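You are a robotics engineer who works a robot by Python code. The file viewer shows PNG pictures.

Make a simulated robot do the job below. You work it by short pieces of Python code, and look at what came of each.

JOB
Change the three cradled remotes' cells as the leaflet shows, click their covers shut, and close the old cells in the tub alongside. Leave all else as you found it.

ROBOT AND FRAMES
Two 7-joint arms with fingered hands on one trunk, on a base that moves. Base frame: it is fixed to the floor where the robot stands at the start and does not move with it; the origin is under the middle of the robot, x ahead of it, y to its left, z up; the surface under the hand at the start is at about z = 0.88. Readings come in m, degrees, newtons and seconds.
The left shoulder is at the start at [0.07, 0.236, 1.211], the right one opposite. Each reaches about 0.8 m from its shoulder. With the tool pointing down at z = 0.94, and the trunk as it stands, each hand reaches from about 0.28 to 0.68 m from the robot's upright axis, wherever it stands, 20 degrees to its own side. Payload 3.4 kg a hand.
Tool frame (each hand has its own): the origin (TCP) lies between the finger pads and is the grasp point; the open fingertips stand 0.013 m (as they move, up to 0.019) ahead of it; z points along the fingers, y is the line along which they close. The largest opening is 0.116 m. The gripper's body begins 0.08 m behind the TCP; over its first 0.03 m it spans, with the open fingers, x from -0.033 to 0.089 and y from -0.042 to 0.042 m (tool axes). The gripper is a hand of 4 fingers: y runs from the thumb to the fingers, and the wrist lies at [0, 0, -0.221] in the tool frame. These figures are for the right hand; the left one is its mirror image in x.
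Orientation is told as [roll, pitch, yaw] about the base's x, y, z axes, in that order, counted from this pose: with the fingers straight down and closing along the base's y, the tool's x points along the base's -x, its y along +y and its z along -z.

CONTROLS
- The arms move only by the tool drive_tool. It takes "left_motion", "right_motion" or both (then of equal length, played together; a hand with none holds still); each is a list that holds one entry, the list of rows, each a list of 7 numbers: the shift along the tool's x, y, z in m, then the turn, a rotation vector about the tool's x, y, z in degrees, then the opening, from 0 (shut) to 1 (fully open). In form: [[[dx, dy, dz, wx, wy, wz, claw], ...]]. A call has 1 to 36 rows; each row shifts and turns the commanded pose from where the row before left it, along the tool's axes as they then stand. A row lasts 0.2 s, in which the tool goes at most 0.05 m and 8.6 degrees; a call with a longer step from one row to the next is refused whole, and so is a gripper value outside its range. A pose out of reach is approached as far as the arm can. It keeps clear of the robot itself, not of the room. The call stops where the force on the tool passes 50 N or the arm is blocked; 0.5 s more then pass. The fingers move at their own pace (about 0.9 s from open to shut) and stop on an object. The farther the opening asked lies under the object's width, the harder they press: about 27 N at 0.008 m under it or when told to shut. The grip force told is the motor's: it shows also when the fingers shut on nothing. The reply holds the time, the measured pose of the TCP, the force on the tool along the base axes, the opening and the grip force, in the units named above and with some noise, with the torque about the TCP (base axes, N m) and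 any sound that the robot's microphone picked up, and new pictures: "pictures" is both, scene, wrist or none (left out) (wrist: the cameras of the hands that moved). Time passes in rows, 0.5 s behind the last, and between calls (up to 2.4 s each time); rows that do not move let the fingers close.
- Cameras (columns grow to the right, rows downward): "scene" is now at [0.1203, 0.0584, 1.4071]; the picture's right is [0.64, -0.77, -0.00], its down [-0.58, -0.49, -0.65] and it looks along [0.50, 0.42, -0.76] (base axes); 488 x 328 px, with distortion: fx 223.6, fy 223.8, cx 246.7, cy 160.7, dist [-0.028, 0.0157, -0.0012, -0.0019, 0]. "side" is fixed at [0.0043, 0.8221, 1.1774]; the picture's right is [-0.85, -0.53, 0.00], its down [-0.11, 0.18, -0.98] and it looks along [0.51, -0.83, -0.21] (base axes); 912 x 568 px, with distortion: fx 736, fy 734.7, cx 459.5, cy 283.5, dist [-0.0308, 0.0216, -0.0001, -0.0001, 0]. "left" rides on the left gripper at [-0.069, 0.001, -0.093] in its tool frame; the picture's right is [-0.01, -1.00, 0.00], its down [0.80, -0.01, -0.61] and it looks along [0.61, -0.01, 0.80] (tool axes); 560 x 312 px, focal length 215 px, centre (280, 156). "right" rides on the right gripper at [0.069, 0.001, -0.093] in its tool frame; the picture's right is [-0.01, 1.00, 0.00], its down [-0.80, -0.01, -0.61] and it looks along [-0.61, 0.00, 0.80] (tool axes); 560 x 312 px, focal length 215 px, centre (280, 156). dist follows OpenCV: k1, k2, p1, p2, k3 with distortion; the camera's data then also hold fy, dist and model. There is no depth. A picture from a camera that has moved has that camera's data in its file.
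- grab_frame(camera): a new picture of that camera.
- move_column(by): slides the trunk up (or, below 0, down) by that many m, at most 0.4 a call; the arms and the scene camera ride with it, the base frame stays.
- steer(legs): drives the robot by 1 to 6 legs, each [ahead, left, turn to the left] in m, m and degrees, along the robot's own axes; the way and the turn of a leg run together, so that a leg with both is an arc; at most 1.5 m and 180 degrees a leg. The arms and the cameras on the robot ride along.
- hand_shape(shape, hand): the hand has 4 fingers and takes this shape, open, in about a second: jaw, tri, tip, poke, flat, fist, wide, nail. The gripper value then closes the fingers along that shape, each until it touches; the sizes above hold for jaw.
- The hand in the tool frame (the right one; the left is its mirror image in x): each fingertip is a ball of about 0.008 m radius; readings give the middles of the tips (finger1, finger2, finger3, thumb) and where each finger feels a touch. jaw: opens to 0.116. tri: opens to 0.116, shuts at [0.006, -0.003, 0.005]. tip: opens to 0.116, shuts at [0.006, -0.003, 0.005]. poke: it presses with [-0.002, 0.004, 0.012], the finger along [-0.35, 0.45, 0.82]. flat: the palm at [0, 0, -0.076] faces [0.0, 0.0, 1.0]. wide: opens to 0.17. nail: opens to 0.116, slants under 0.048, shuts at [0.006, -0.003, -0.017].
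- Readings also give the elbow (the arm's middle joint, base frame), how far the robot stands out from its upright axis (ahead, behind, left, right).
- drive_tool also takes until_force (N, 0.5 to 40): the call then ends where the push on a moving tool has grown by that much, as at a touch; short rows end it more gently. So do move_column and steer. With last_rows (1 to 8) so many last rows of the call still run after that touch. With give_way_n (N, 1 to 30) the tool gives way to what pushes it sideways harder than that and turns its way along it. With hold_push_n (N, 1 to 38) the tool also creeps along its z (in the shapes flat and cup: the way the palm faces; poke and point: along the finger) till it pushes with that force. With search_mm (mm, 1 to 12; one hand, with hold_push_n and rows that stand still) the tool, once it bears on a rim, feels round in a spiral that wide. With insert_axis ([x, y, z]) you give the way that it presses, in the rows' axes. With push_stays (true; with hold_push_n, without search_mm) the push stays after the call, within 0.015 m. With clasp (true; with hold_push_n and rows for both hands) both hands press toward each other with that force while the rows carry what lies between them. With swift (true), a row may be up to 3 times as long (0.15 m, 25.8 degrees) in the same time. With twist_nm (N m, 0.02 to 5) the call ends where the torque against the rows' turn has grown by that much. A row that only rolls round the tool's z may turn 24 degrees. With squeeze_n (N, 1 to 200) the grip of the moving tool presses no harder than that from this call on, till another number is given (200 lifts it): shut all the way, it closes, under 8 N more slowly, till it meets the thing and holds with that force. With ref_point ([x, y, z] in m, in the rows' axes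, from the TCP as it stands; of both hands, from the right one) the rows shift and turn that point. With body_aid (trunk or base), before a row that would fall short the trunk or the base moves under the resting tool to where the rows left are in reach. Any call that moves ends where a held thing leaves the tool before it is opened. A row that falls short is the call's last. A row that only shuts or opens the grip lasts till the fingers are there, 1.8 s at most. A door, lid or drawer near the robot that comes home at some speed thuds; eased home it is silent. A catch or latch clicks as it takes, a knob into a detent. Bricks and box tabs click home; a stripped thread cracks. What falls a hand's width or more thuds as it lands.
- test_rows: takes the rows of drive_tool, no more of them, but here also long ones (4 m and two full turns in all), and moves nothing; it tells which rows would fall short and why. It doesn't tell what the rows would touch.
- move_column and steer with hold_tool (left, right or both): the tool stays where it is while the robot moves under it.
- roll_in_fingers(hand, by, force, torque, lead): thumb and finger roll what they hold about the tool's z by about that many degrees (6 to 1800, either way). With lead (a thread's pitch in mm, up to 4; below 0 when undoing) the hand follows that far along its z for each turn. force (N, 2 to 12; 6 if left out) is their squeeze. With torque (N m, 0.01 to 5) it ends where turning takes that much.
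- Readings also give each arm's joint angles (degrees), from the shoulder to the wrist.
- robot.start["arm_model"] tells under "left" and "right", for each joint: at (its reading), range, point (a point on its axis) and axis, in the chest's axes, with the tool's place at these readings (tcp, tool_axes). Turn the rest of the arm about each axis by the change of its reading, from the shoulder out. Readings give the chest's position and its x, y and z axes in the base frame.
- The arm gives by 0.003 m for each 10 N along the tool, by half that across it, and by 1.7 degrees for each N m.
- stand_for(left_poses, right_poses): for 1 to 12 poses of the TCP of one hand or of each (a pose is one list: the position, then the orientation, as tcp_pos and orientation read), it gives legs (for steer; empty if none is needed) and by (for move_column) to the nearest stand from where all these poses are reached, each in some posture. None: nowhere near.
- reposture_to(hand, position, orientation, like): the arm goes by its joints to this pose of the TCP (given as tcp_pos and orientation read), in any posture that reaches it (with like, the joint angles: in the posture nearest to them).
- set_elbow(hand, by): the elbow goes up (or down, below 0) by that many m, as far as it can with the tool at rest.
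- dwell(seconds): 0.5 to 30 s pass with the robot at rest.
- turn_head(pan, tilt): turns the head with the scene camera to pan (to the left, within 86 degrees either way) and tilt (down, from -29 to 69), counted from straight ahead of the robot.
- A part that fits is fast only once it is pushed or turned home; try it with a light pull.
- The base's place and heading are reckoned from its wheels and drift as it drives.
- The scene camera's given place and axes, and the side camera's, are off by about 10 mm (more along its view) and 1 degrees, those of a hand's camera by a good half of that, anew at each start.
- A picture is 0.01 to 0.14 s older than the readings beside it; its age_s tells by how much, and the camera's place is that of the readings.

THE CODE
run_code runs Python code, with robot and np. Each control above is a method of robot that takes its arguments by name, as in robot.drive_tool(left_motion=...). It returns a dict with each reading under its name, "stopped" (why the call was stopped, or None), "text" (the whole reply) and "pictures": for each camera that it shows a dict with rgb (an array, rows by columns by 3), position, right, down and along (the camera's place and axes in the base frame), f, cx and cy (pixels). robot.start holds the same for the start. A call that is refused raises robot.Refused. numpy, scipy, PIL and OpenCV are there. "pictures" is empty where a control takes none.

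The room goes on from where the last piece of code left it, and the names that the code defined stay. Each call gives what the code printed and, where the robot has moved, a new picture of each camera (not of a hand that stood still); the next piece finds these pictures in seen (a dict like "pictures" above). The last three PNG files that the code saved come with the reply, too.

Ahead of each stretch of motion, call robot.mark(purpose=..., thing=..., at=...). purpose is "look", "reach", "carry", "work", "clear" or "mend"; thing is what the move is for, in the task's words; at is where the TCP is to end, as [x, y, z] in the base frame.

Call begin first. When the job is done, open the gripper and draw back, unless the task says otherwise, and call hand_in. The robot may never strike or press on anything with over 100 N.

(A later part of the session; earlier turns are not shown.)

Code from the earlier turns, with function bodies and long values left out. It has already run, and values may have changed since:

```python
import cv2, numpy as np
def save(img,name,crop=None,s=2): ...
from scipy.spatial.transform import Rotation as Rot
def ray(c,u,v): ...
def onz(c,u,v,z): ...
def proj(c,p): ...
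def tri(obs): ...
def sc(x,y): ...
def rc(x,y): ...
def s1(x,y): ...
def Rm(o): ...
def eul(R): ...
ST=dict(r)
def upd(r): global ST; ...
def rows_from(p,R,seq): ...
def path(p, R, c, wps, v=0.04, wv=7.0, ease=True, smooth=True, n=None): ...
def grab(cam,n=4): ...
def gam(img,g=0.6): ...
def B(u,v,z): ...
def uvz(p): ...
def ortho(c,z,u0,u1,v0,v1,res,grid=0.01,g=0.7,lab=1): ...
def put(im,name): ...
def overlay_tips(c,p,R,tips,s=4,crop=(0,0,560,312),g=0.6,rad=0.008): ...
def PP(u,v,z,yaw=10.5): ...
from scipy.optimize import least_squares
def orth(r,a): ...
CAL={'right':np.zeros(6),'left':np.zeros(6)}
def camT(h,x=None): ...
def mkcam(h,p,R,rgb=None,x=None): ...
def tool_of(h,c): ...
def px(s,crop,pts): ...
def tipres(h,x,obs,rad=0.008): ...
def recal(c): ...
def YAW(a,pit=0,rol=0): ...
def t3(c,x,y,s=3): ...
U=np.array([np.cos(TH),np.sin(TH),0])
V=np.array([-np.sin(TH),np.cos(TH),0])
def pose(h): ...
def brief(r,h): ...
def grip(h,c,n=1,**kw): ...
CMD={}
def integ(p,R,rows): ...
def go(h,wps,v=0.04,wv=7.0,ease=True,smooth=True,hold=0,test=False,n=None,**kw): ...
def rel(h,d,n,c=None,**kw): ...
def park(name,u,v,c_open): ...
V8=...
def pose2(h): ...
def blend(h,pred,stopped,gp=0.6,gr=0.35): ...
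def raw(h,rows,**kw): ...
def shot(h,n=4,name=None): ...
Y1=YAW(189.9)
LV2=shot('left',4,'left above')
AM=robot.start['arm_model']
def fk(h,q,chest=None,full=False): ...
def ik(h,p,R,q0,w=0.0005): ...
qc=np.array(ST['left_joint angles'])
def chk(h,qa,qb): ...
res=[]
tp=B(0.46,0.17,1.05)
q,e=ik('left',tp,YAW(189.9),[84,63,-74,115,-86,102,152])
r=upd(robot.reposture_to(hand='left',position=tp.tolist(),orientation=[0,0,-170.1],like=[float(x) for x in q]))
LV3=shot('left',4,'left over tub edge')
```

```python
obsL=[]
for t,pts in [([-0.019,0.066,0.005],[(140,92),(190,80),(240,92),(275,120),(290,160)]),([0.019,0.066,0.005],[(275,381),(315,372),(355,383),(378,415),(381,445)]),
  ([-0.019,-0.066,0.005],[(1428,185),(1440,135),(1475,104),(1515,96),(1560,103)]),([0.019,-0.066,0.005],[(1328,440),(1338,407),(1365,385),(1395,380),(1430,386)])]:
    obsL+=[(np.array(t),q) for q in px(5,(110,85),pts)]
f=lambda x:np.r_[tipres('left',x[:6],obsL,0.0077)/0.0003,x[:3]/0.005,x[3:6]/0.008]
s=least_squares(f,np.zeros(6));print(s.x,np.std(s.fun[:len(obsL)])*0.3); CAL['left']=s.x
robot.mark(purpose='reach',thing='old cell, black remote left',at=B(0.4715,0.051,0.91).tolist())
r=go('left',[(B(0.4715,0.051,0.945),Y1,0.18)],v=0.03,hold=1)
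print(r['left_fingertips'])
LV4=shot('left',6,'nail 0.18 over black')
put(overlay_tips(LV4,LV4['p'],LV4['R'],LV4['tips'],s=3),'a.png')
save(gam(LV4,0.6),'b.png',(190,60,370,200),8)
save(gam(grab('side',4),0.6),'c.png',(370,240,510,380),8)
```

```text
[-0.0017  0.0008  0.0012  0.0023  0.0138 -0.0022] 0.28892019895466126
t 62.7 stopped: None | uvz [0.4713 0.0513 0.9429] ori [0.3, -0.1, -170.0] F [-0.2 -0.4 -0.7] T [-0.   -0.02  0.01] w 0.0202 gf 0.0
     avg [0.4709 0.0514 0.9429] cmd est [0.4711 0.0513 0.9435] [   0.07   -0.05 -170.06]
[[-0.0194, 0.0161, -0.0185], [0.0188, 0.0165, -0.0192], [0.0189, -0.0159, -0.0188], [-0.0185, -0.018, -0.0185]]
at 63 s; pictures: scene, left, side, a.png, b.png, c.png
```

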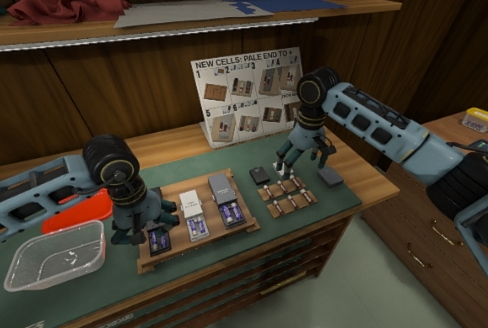

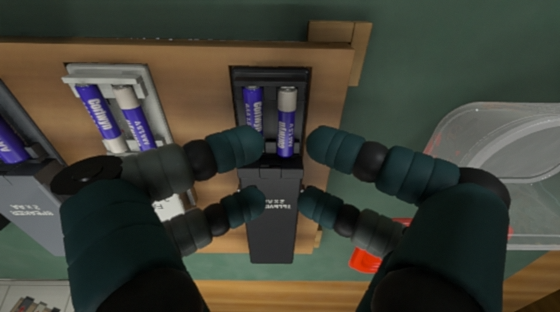

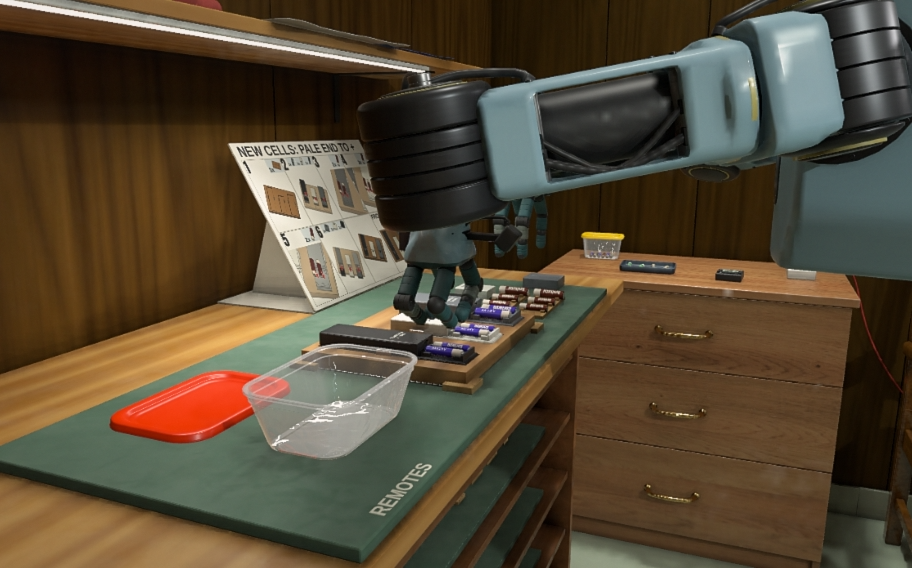

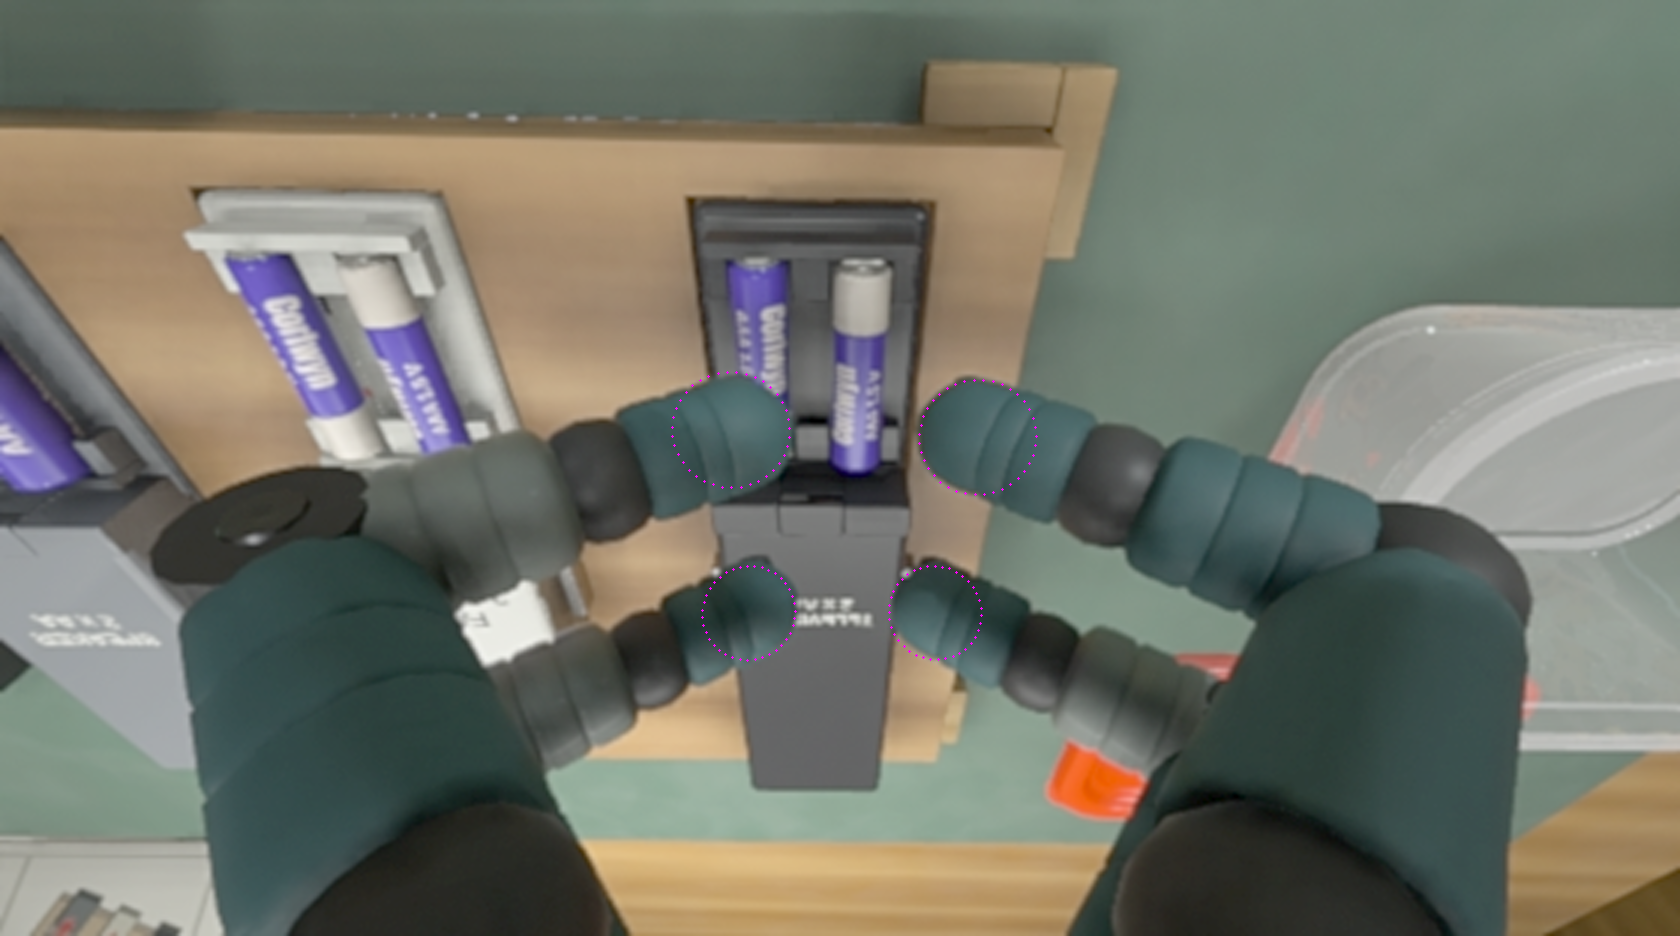

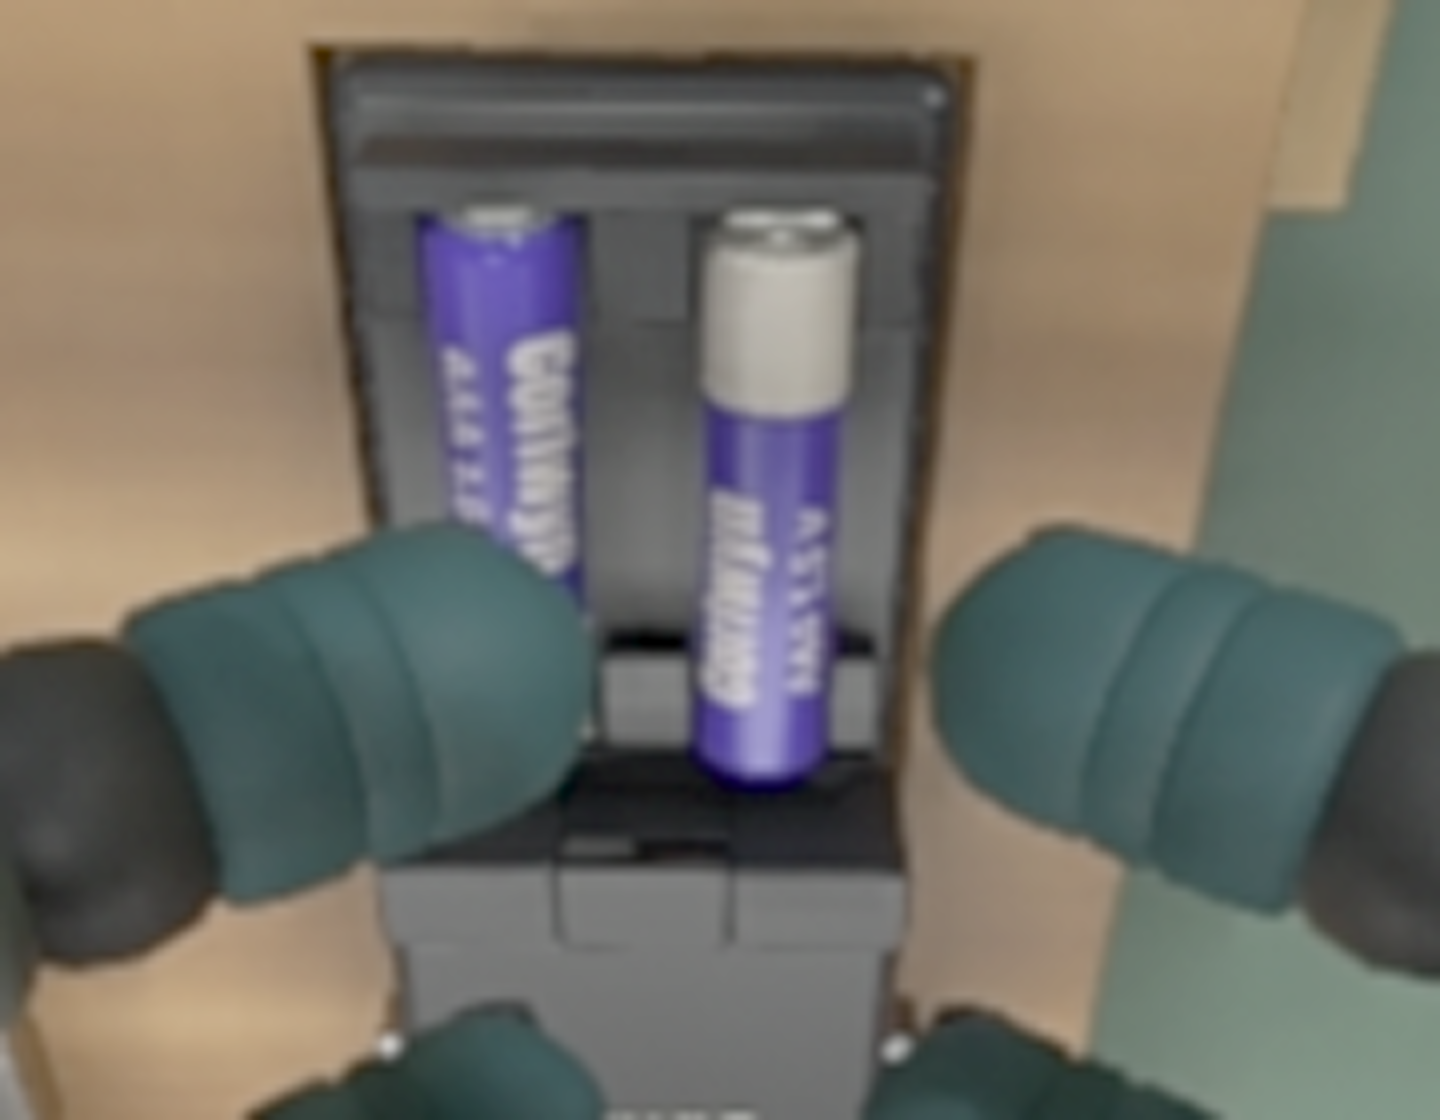

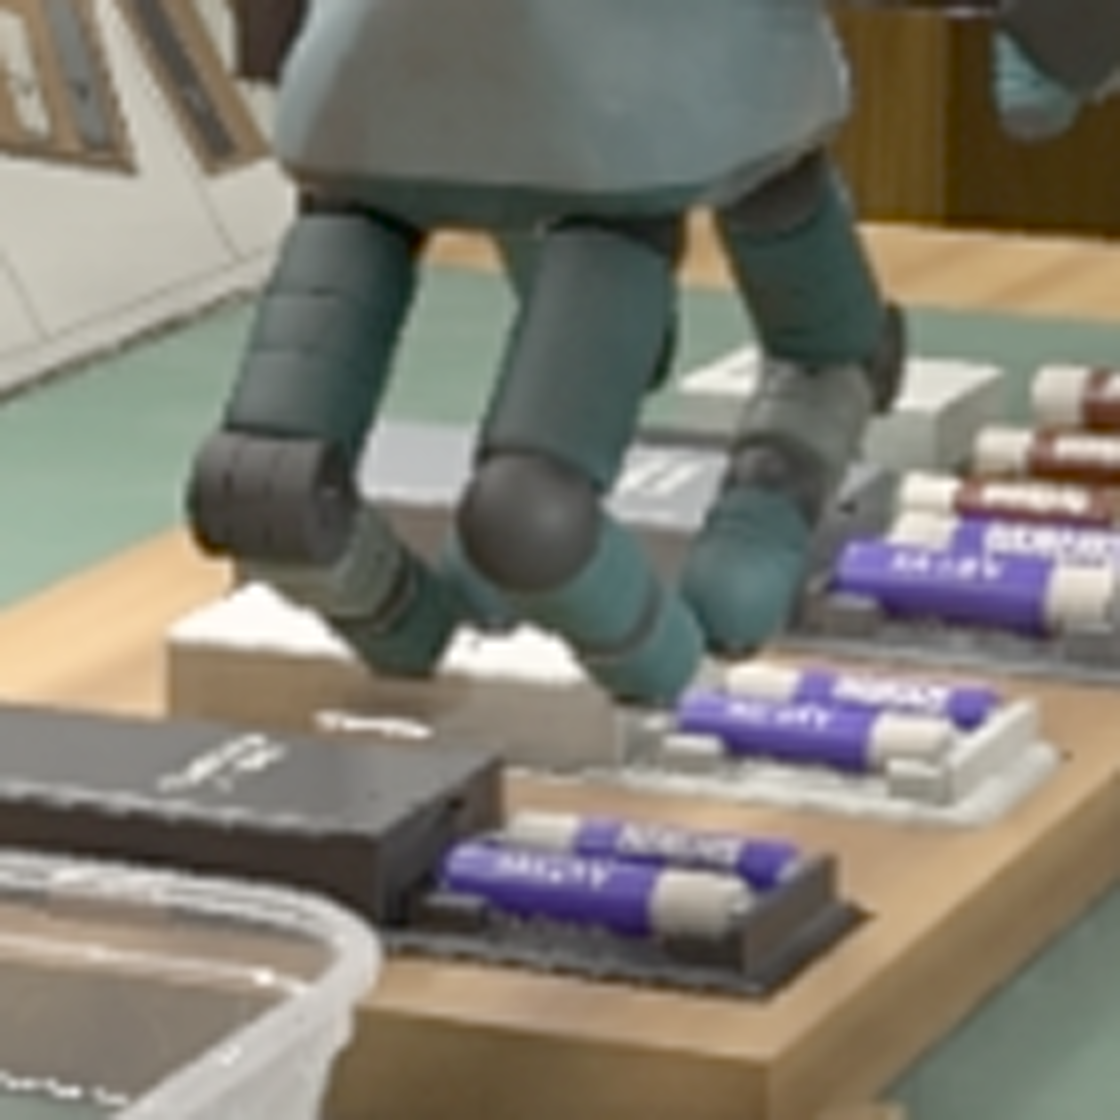

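```python
def cp(c,s,crop,x,y): return (c,x/s-0.5+crop[0],y/s-0.5+crop[1])
put(ortho(LV4,0.921,0.425,0.515,-0.075,0.085,0.0001,grid=0.005,lab=2,g=0.55),'a.png')
recal(LV2);recal(LV3)
put(ortho(LV2,0.921,0.425,0.515,-0.075,0.085,0.0001,grid=0.005,lab=2,g=0.55),'b.png')
put(ortho(V8,0.921,0.425,0.515,-0.165,-0.005,0.0001,grid=0.005,lab=2,g=0.55),'c.png')
```

```text
at 63 s; pictures: a.png, b.png, c.png
```

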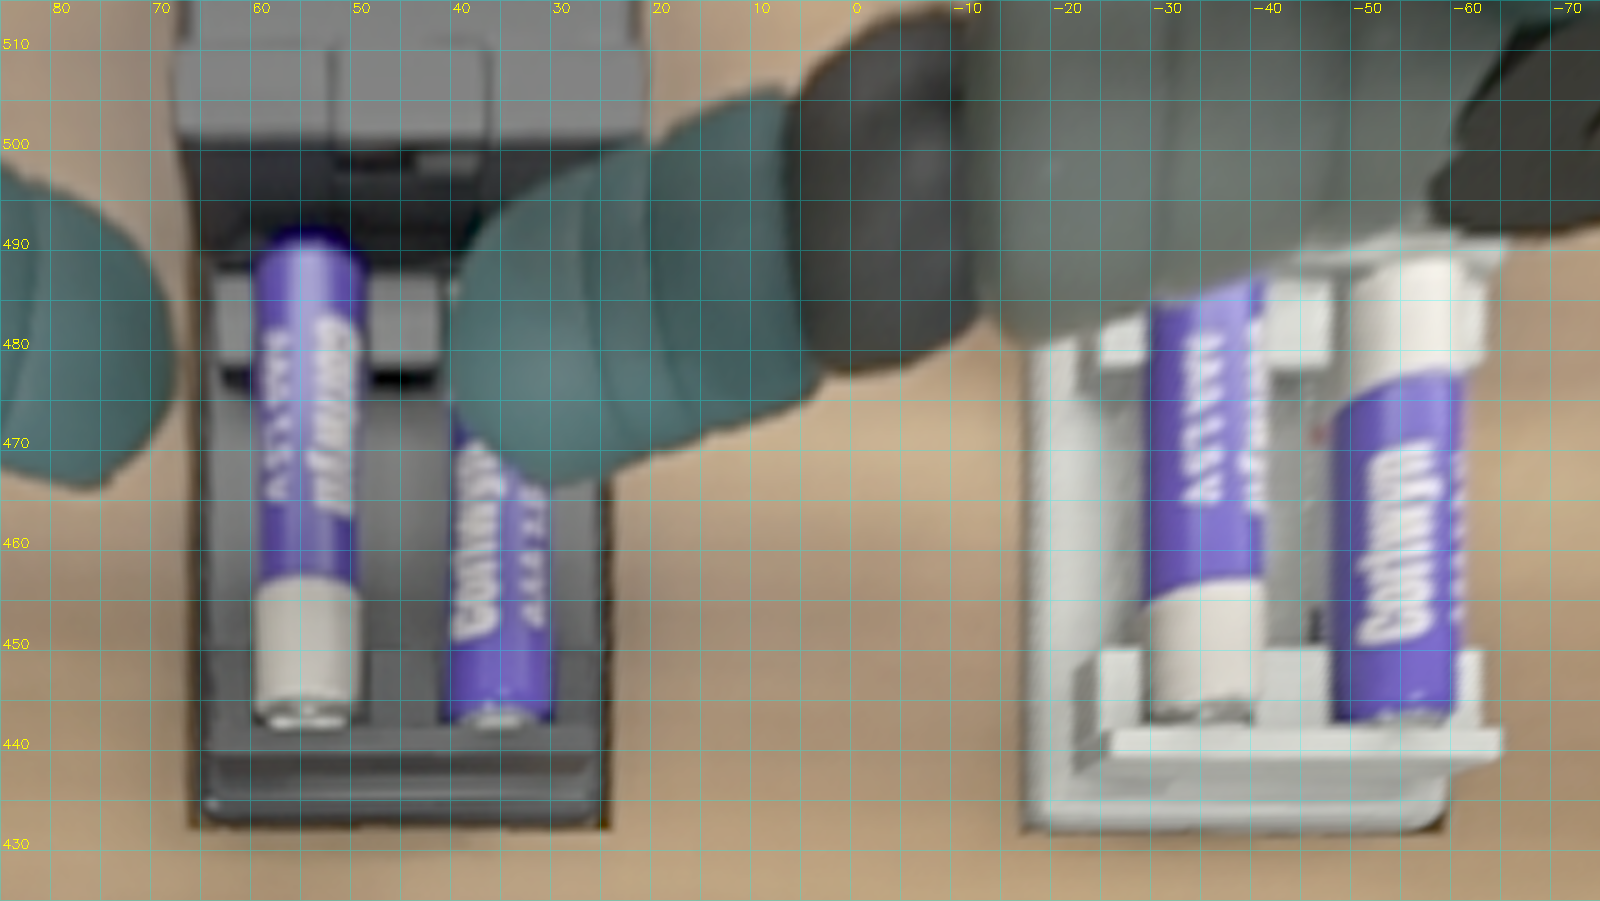

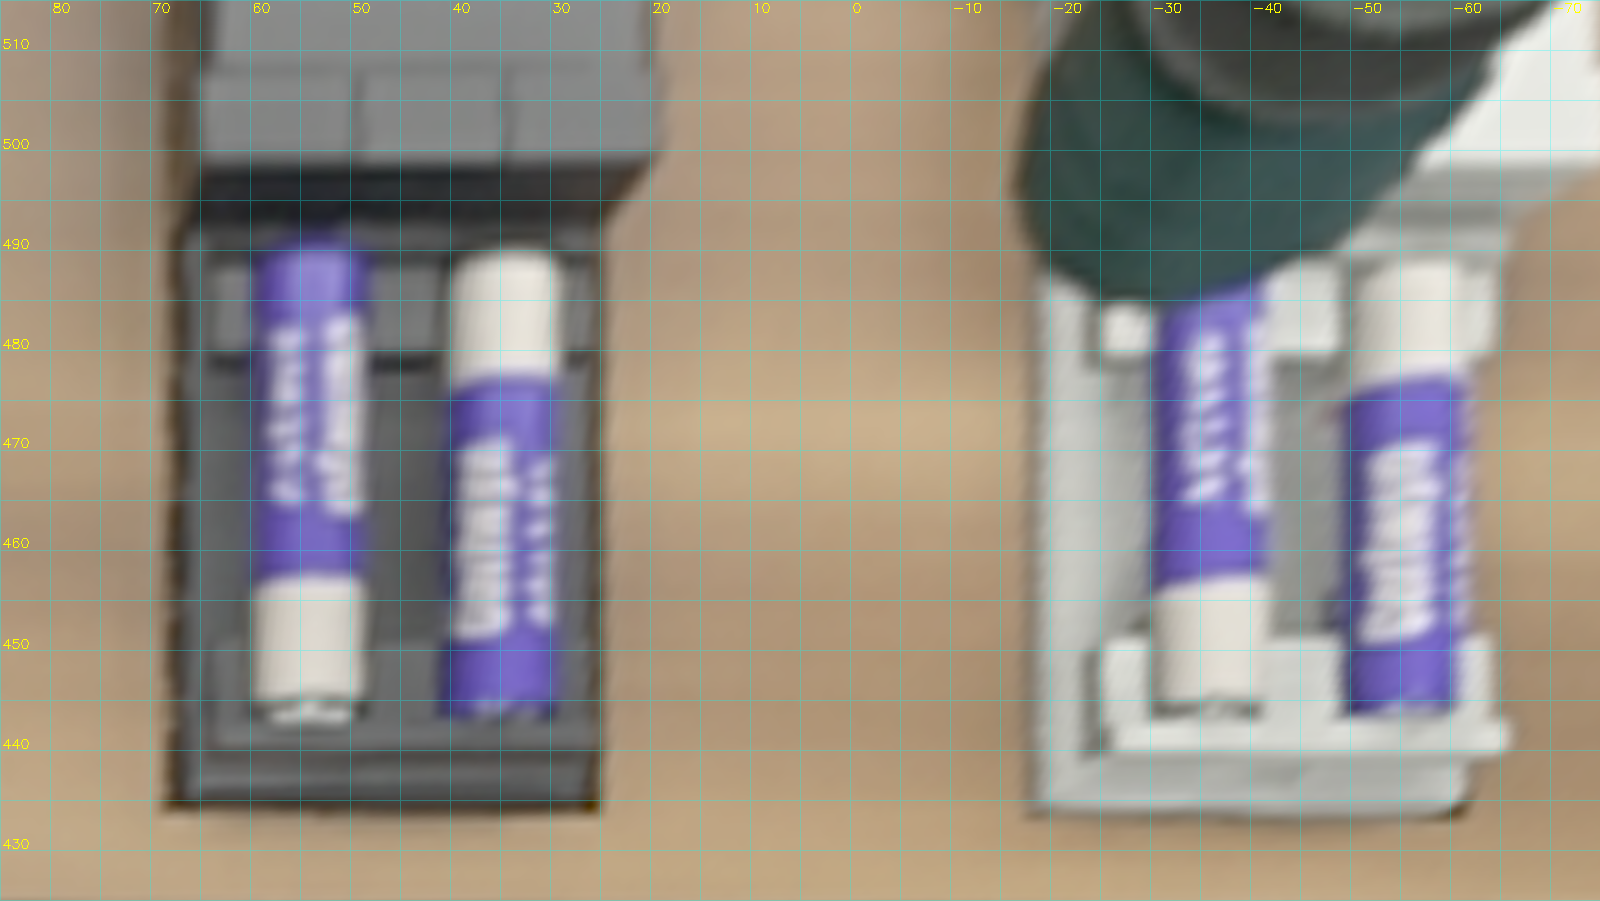

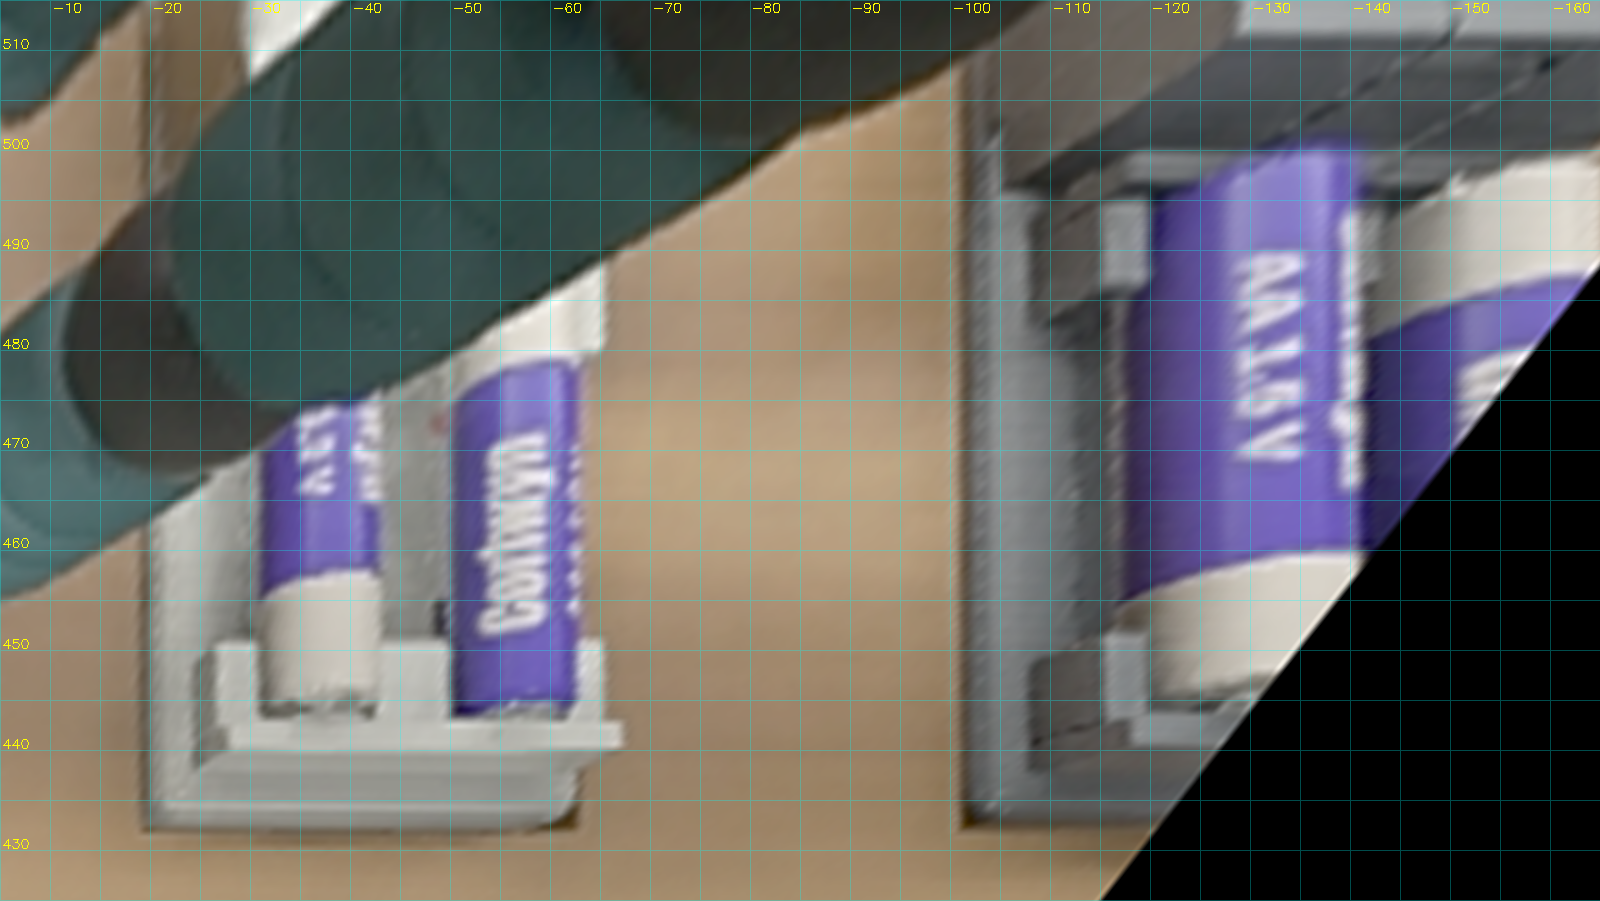

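```python
def TILT(Y,roll=0,pitch=0): return Rot.from_rotvec(U*np.radians(roll)).as_matrix()@Rot.from_rotvec(V*np.radians(pitch)).as_matrix()@Y
MF={'left':np.array([0.019,0,-0.0183]),'right':np.array([-0.019,0,-0.0183])}   # middle of the far pair in the nail shape
def at(h,R,u,v,z,m=None): return B(u,v,z)-R@(MF[h] if m is None else m)
def tipsw(h,key='fingertips'):
    p,R=ST[h+'_p2']; return uvz(np.array([p+R@np.array(t) for t in ST[h+'_'+key]]))
def side(name,crop=(370,270,510,380),s=10,g=0.6):
    c=grab('side',3); save(gam(c,g),name,crop,s); return c
RA=TILT(Y1,-10,4)
robot.mark(purpose='reach',thing='old cell, black remote left',at=at('left',RA,0.4635,0.056,0.928).tolist())
r=go('left',[(at('left',RA,0.4635,0.056,0.937),RA,0.108)],v=0.012,wv=4)
print(r['left_fingertips']); print(tipsw('left'))
LV5=shot('left',4,'pre black L')
save(gam(LV5,0.55),'a.png',(190,90,370,230),8)
put(ortho(LV5,0.921,0.425,0.515,0.0,0.1,0.0001,grid=0.005,lab=2,g=0.55),'b.png')
c=side('c.png')
```

```text
t 64.1 stopped: None | uvz [0.4444 0.0536 0.9221] ori [9.7, -3.8, -170.7] F [ 0.2 -0.   0.6] T [ 0.01  0.02 -0.02] w 0.0135 gf 0.0
     avg [0.4439 0.0537 0.9221] cmd est [0.4435 0.0533 0.9211] [   9.91   -3.92 -170.77]
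[[-0.0188, 0.014, -0.0178], [0.0197, 0.0146, -0.018], [0.0188, -0.0143, -0.0177], [-0.0185, -0.0141, -0.017]]
[[0.4264 0.0431 0.9433]
 [0.4648 0.0421 0.941 ]
 [0.4639 0.0706 0.9359]
 [0.4266 0.0707 0.9377]]
at 64 s; pictures: scene, left, side, a.png, b.png, c.png
```

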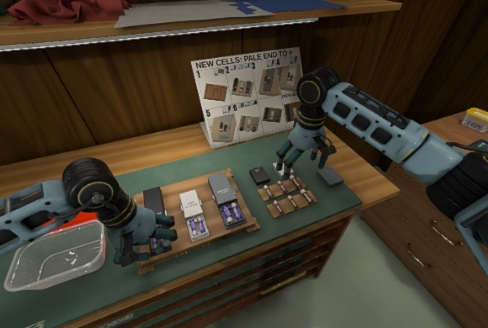

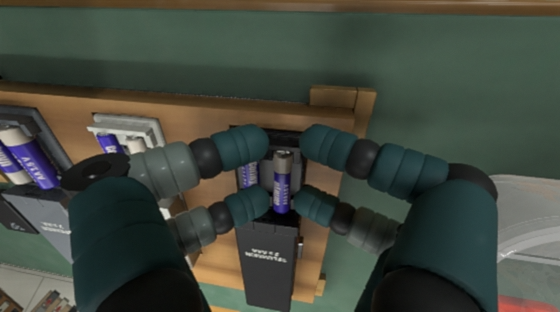

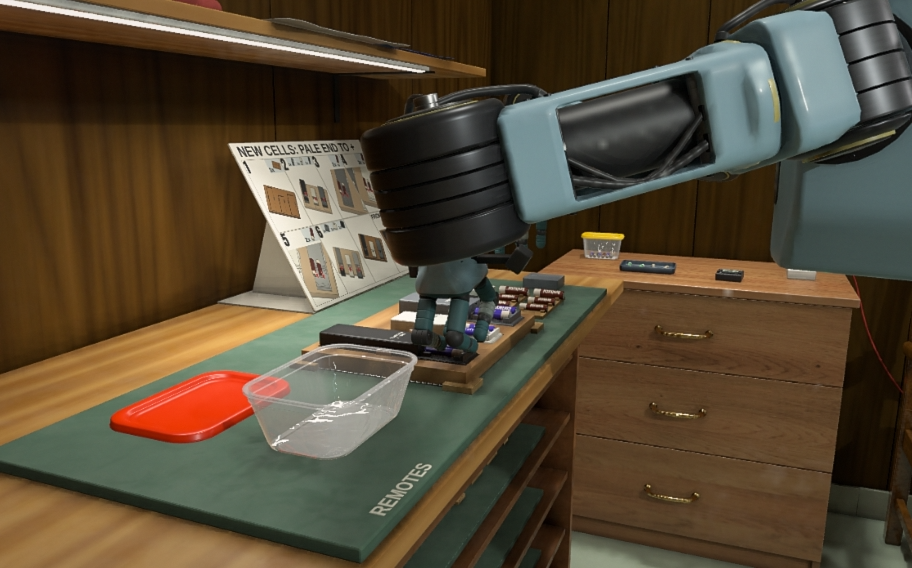

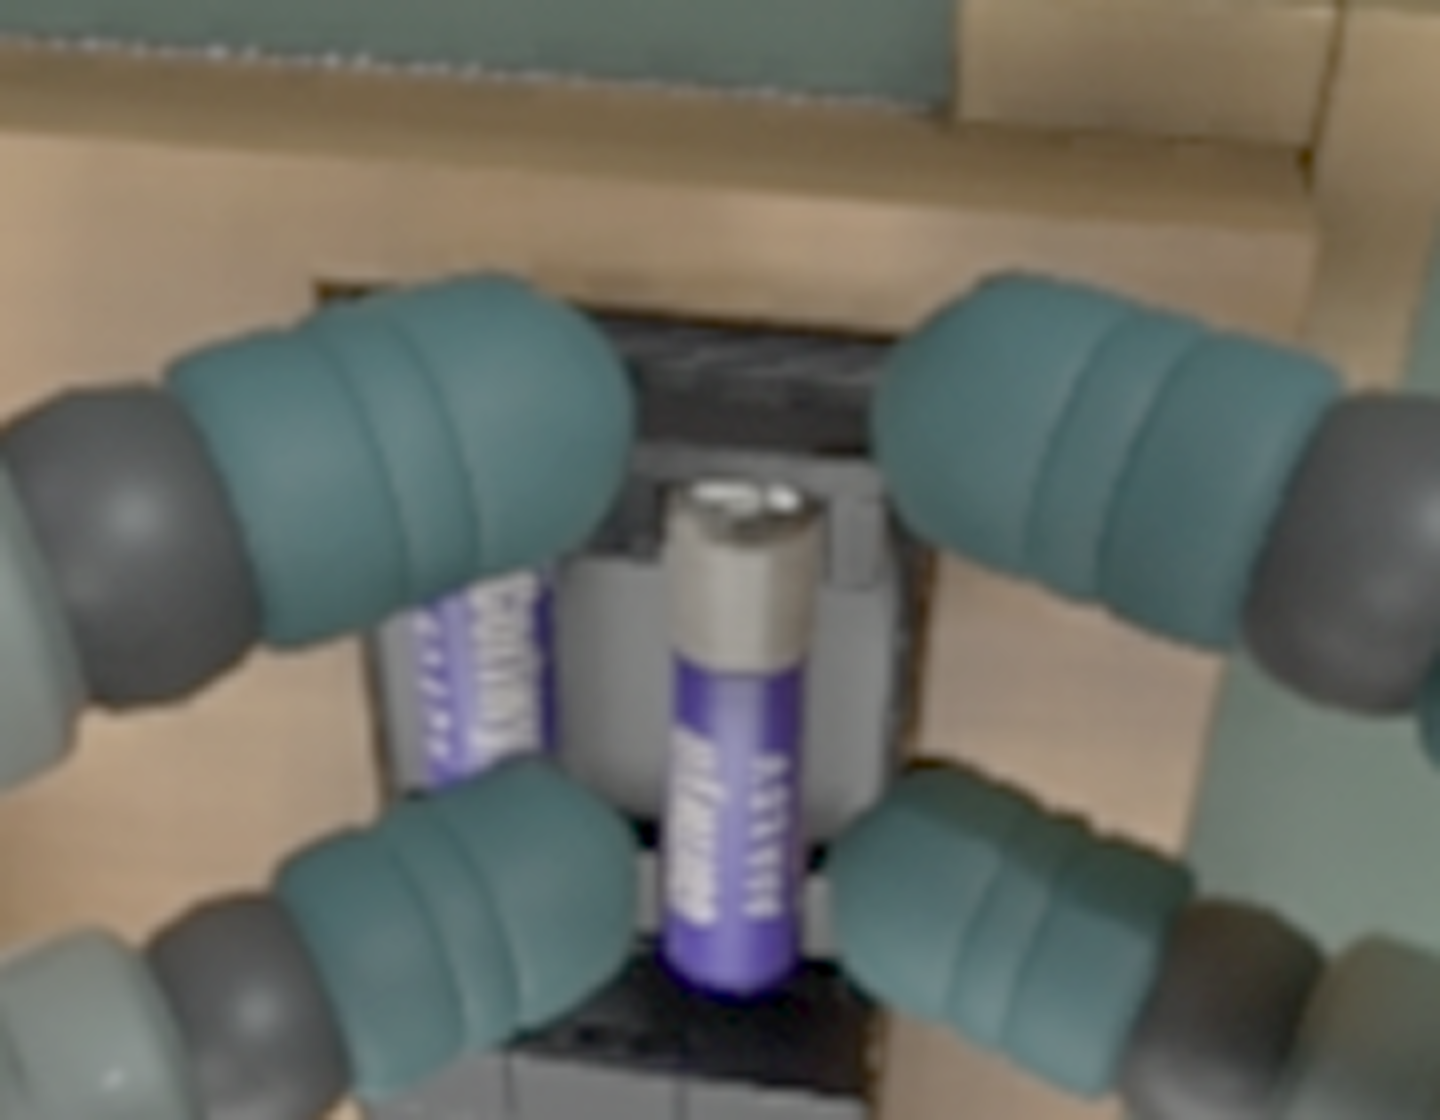

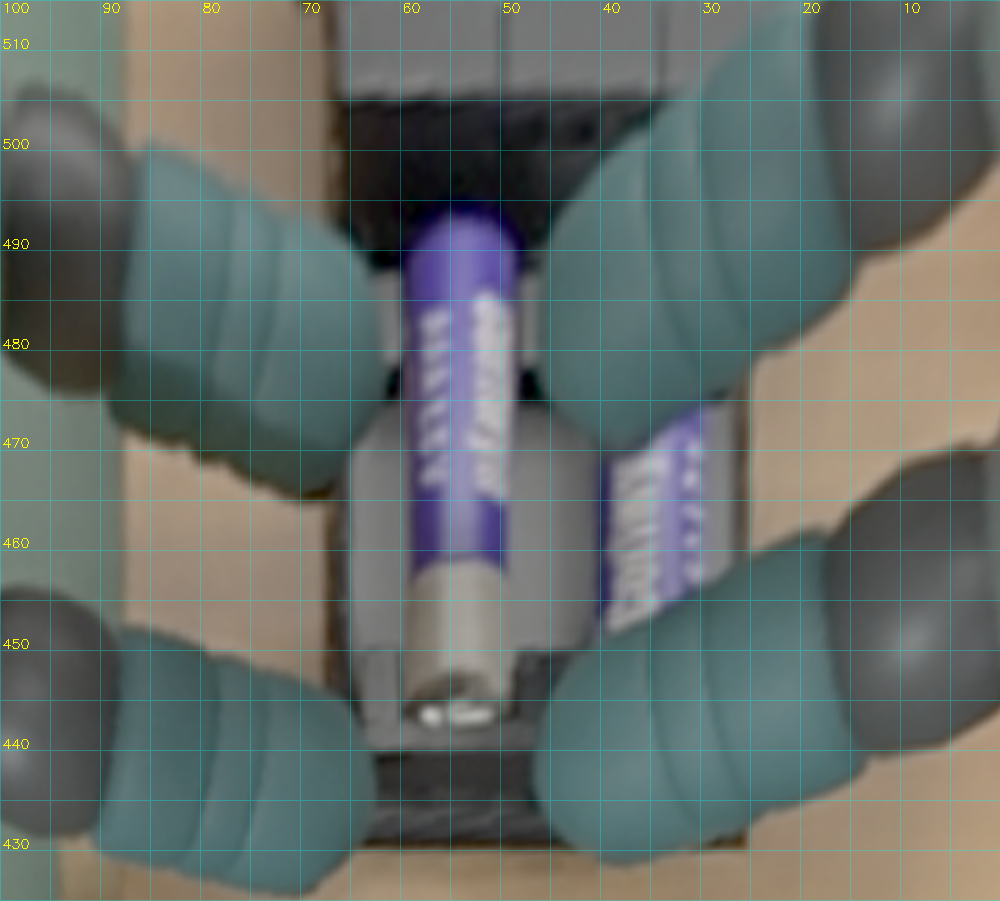

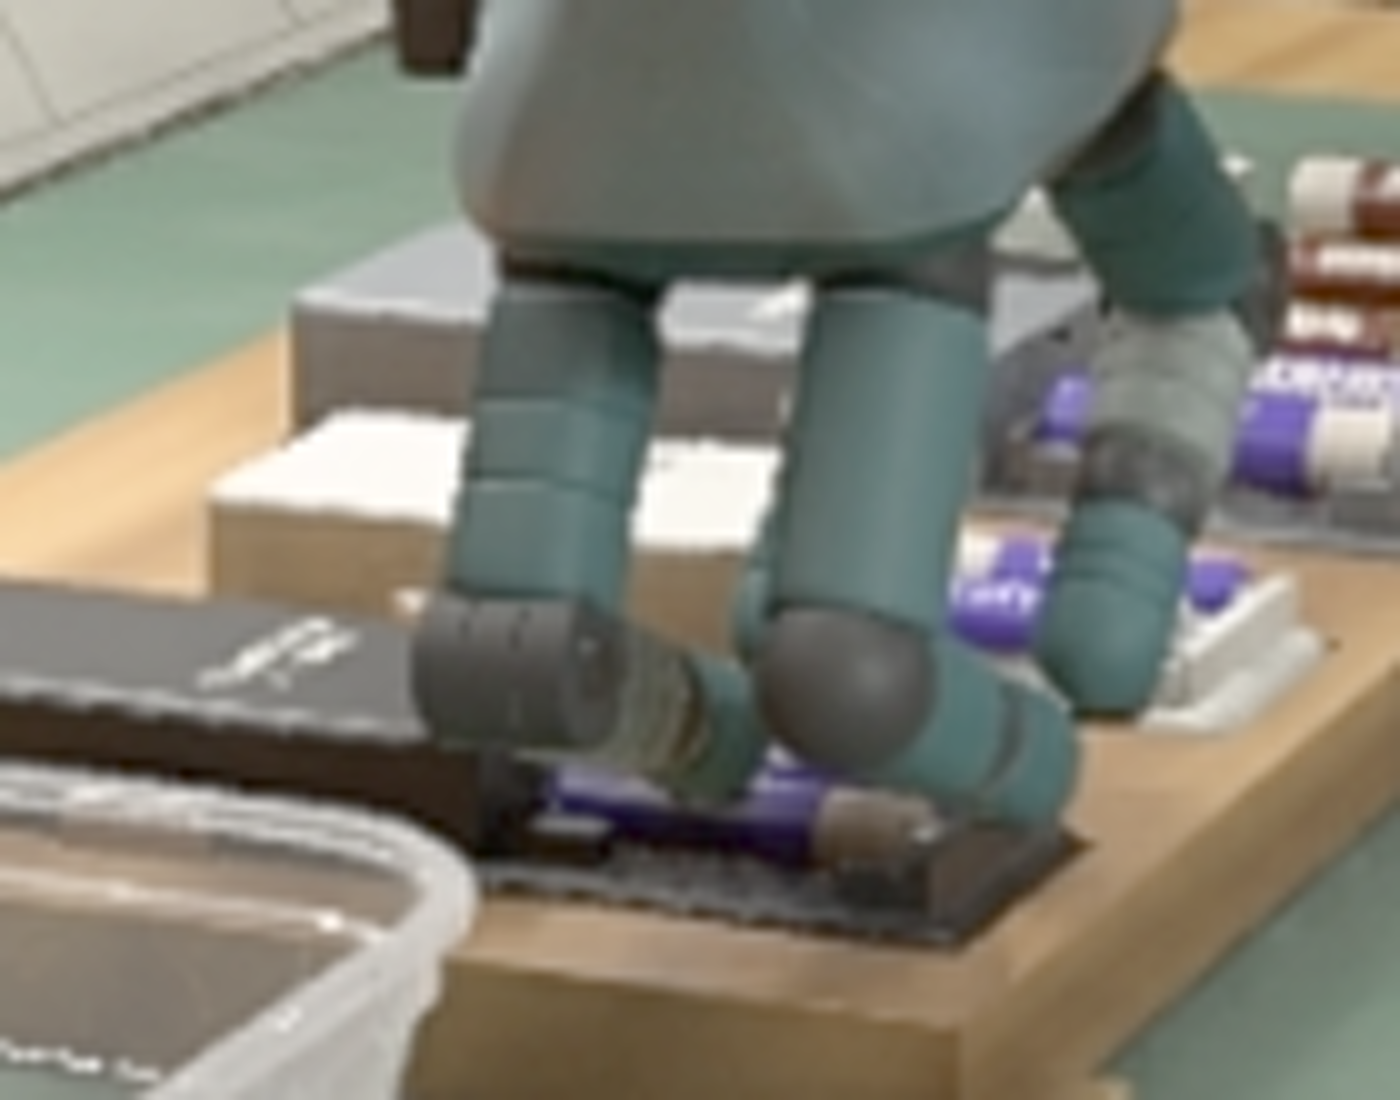

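```python
def touches(h):
    t=[l for l in ST['text'].split('\n') if l.startswith(h+'_touch')]
    if not t: print('no touch'); return
    import re
    p,R=ST[h+'_p2']; items=re.findall(r'\[[^\[\]]*\]|(?<![\d\w])-(?![\d])',t[0].split(':',1)[1].strip()[1:-1])
    for n,it,tp in zip(('f1','f2','f3','th'),items,ST[h+'_fingertips']):
        if it!='-':
            q=np.array(eval(it)); print('  ',n,'touch',uvz(p+R@q),'tip',uvz(p+R@np.array(tp)),'rel mm',(uvz(R@(q-np.array(tp)))*1000).round(1))
r=rel('left',(0,0,-0.016),10,c=0.08,until_force=5)
touches('left'); print(tipsw('left'))
LV6=shot('left',4,'down black L')
save(gam(LV6,0.55),'a.png',(190,90,370,230),8)
c=side('c.png')
```

```text
t 66.8 stopped: stopped in row 10 (left hand): the force on the tool changed by as much as was asked; the commanded pose now lies on the row's line, as far along as the tool got | uvz [0.4438 0.0539 0.9098] ori [9.8, -3.8, -170.7] F [-0.4  1.3  0.4] T [-0.03 -0.01  0.03] w 0.0093 gf 0.0
    left_touch: [-, [0.0187, 0.0153, -0.0133], -, -]
    stopped in row 10 (left hand): the force on the tool changed by as much as was asked; the commanded pose now lies on the row's line, as far along as the tool got
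     avg [0.4436 0.0541 0.9103] cmd est [0.4436 0.0541 0.9103] [   9.85   -3.9  -170.75]
   f2 touch [0.4632 0.0411 0.9247] tip [0.4629 0.0455 0.9283] rel mm [ 0.2 -4.5 -3.5]
[[0.4253 0.0454 0.9304]
 [0.4629 0.0455 0.9283]
 [0.4637 0.0693 0.9239]
 [0.426  0.0703 0.9279]]
at 67 s; pictures: scene, left, side, a.png, c.png
```

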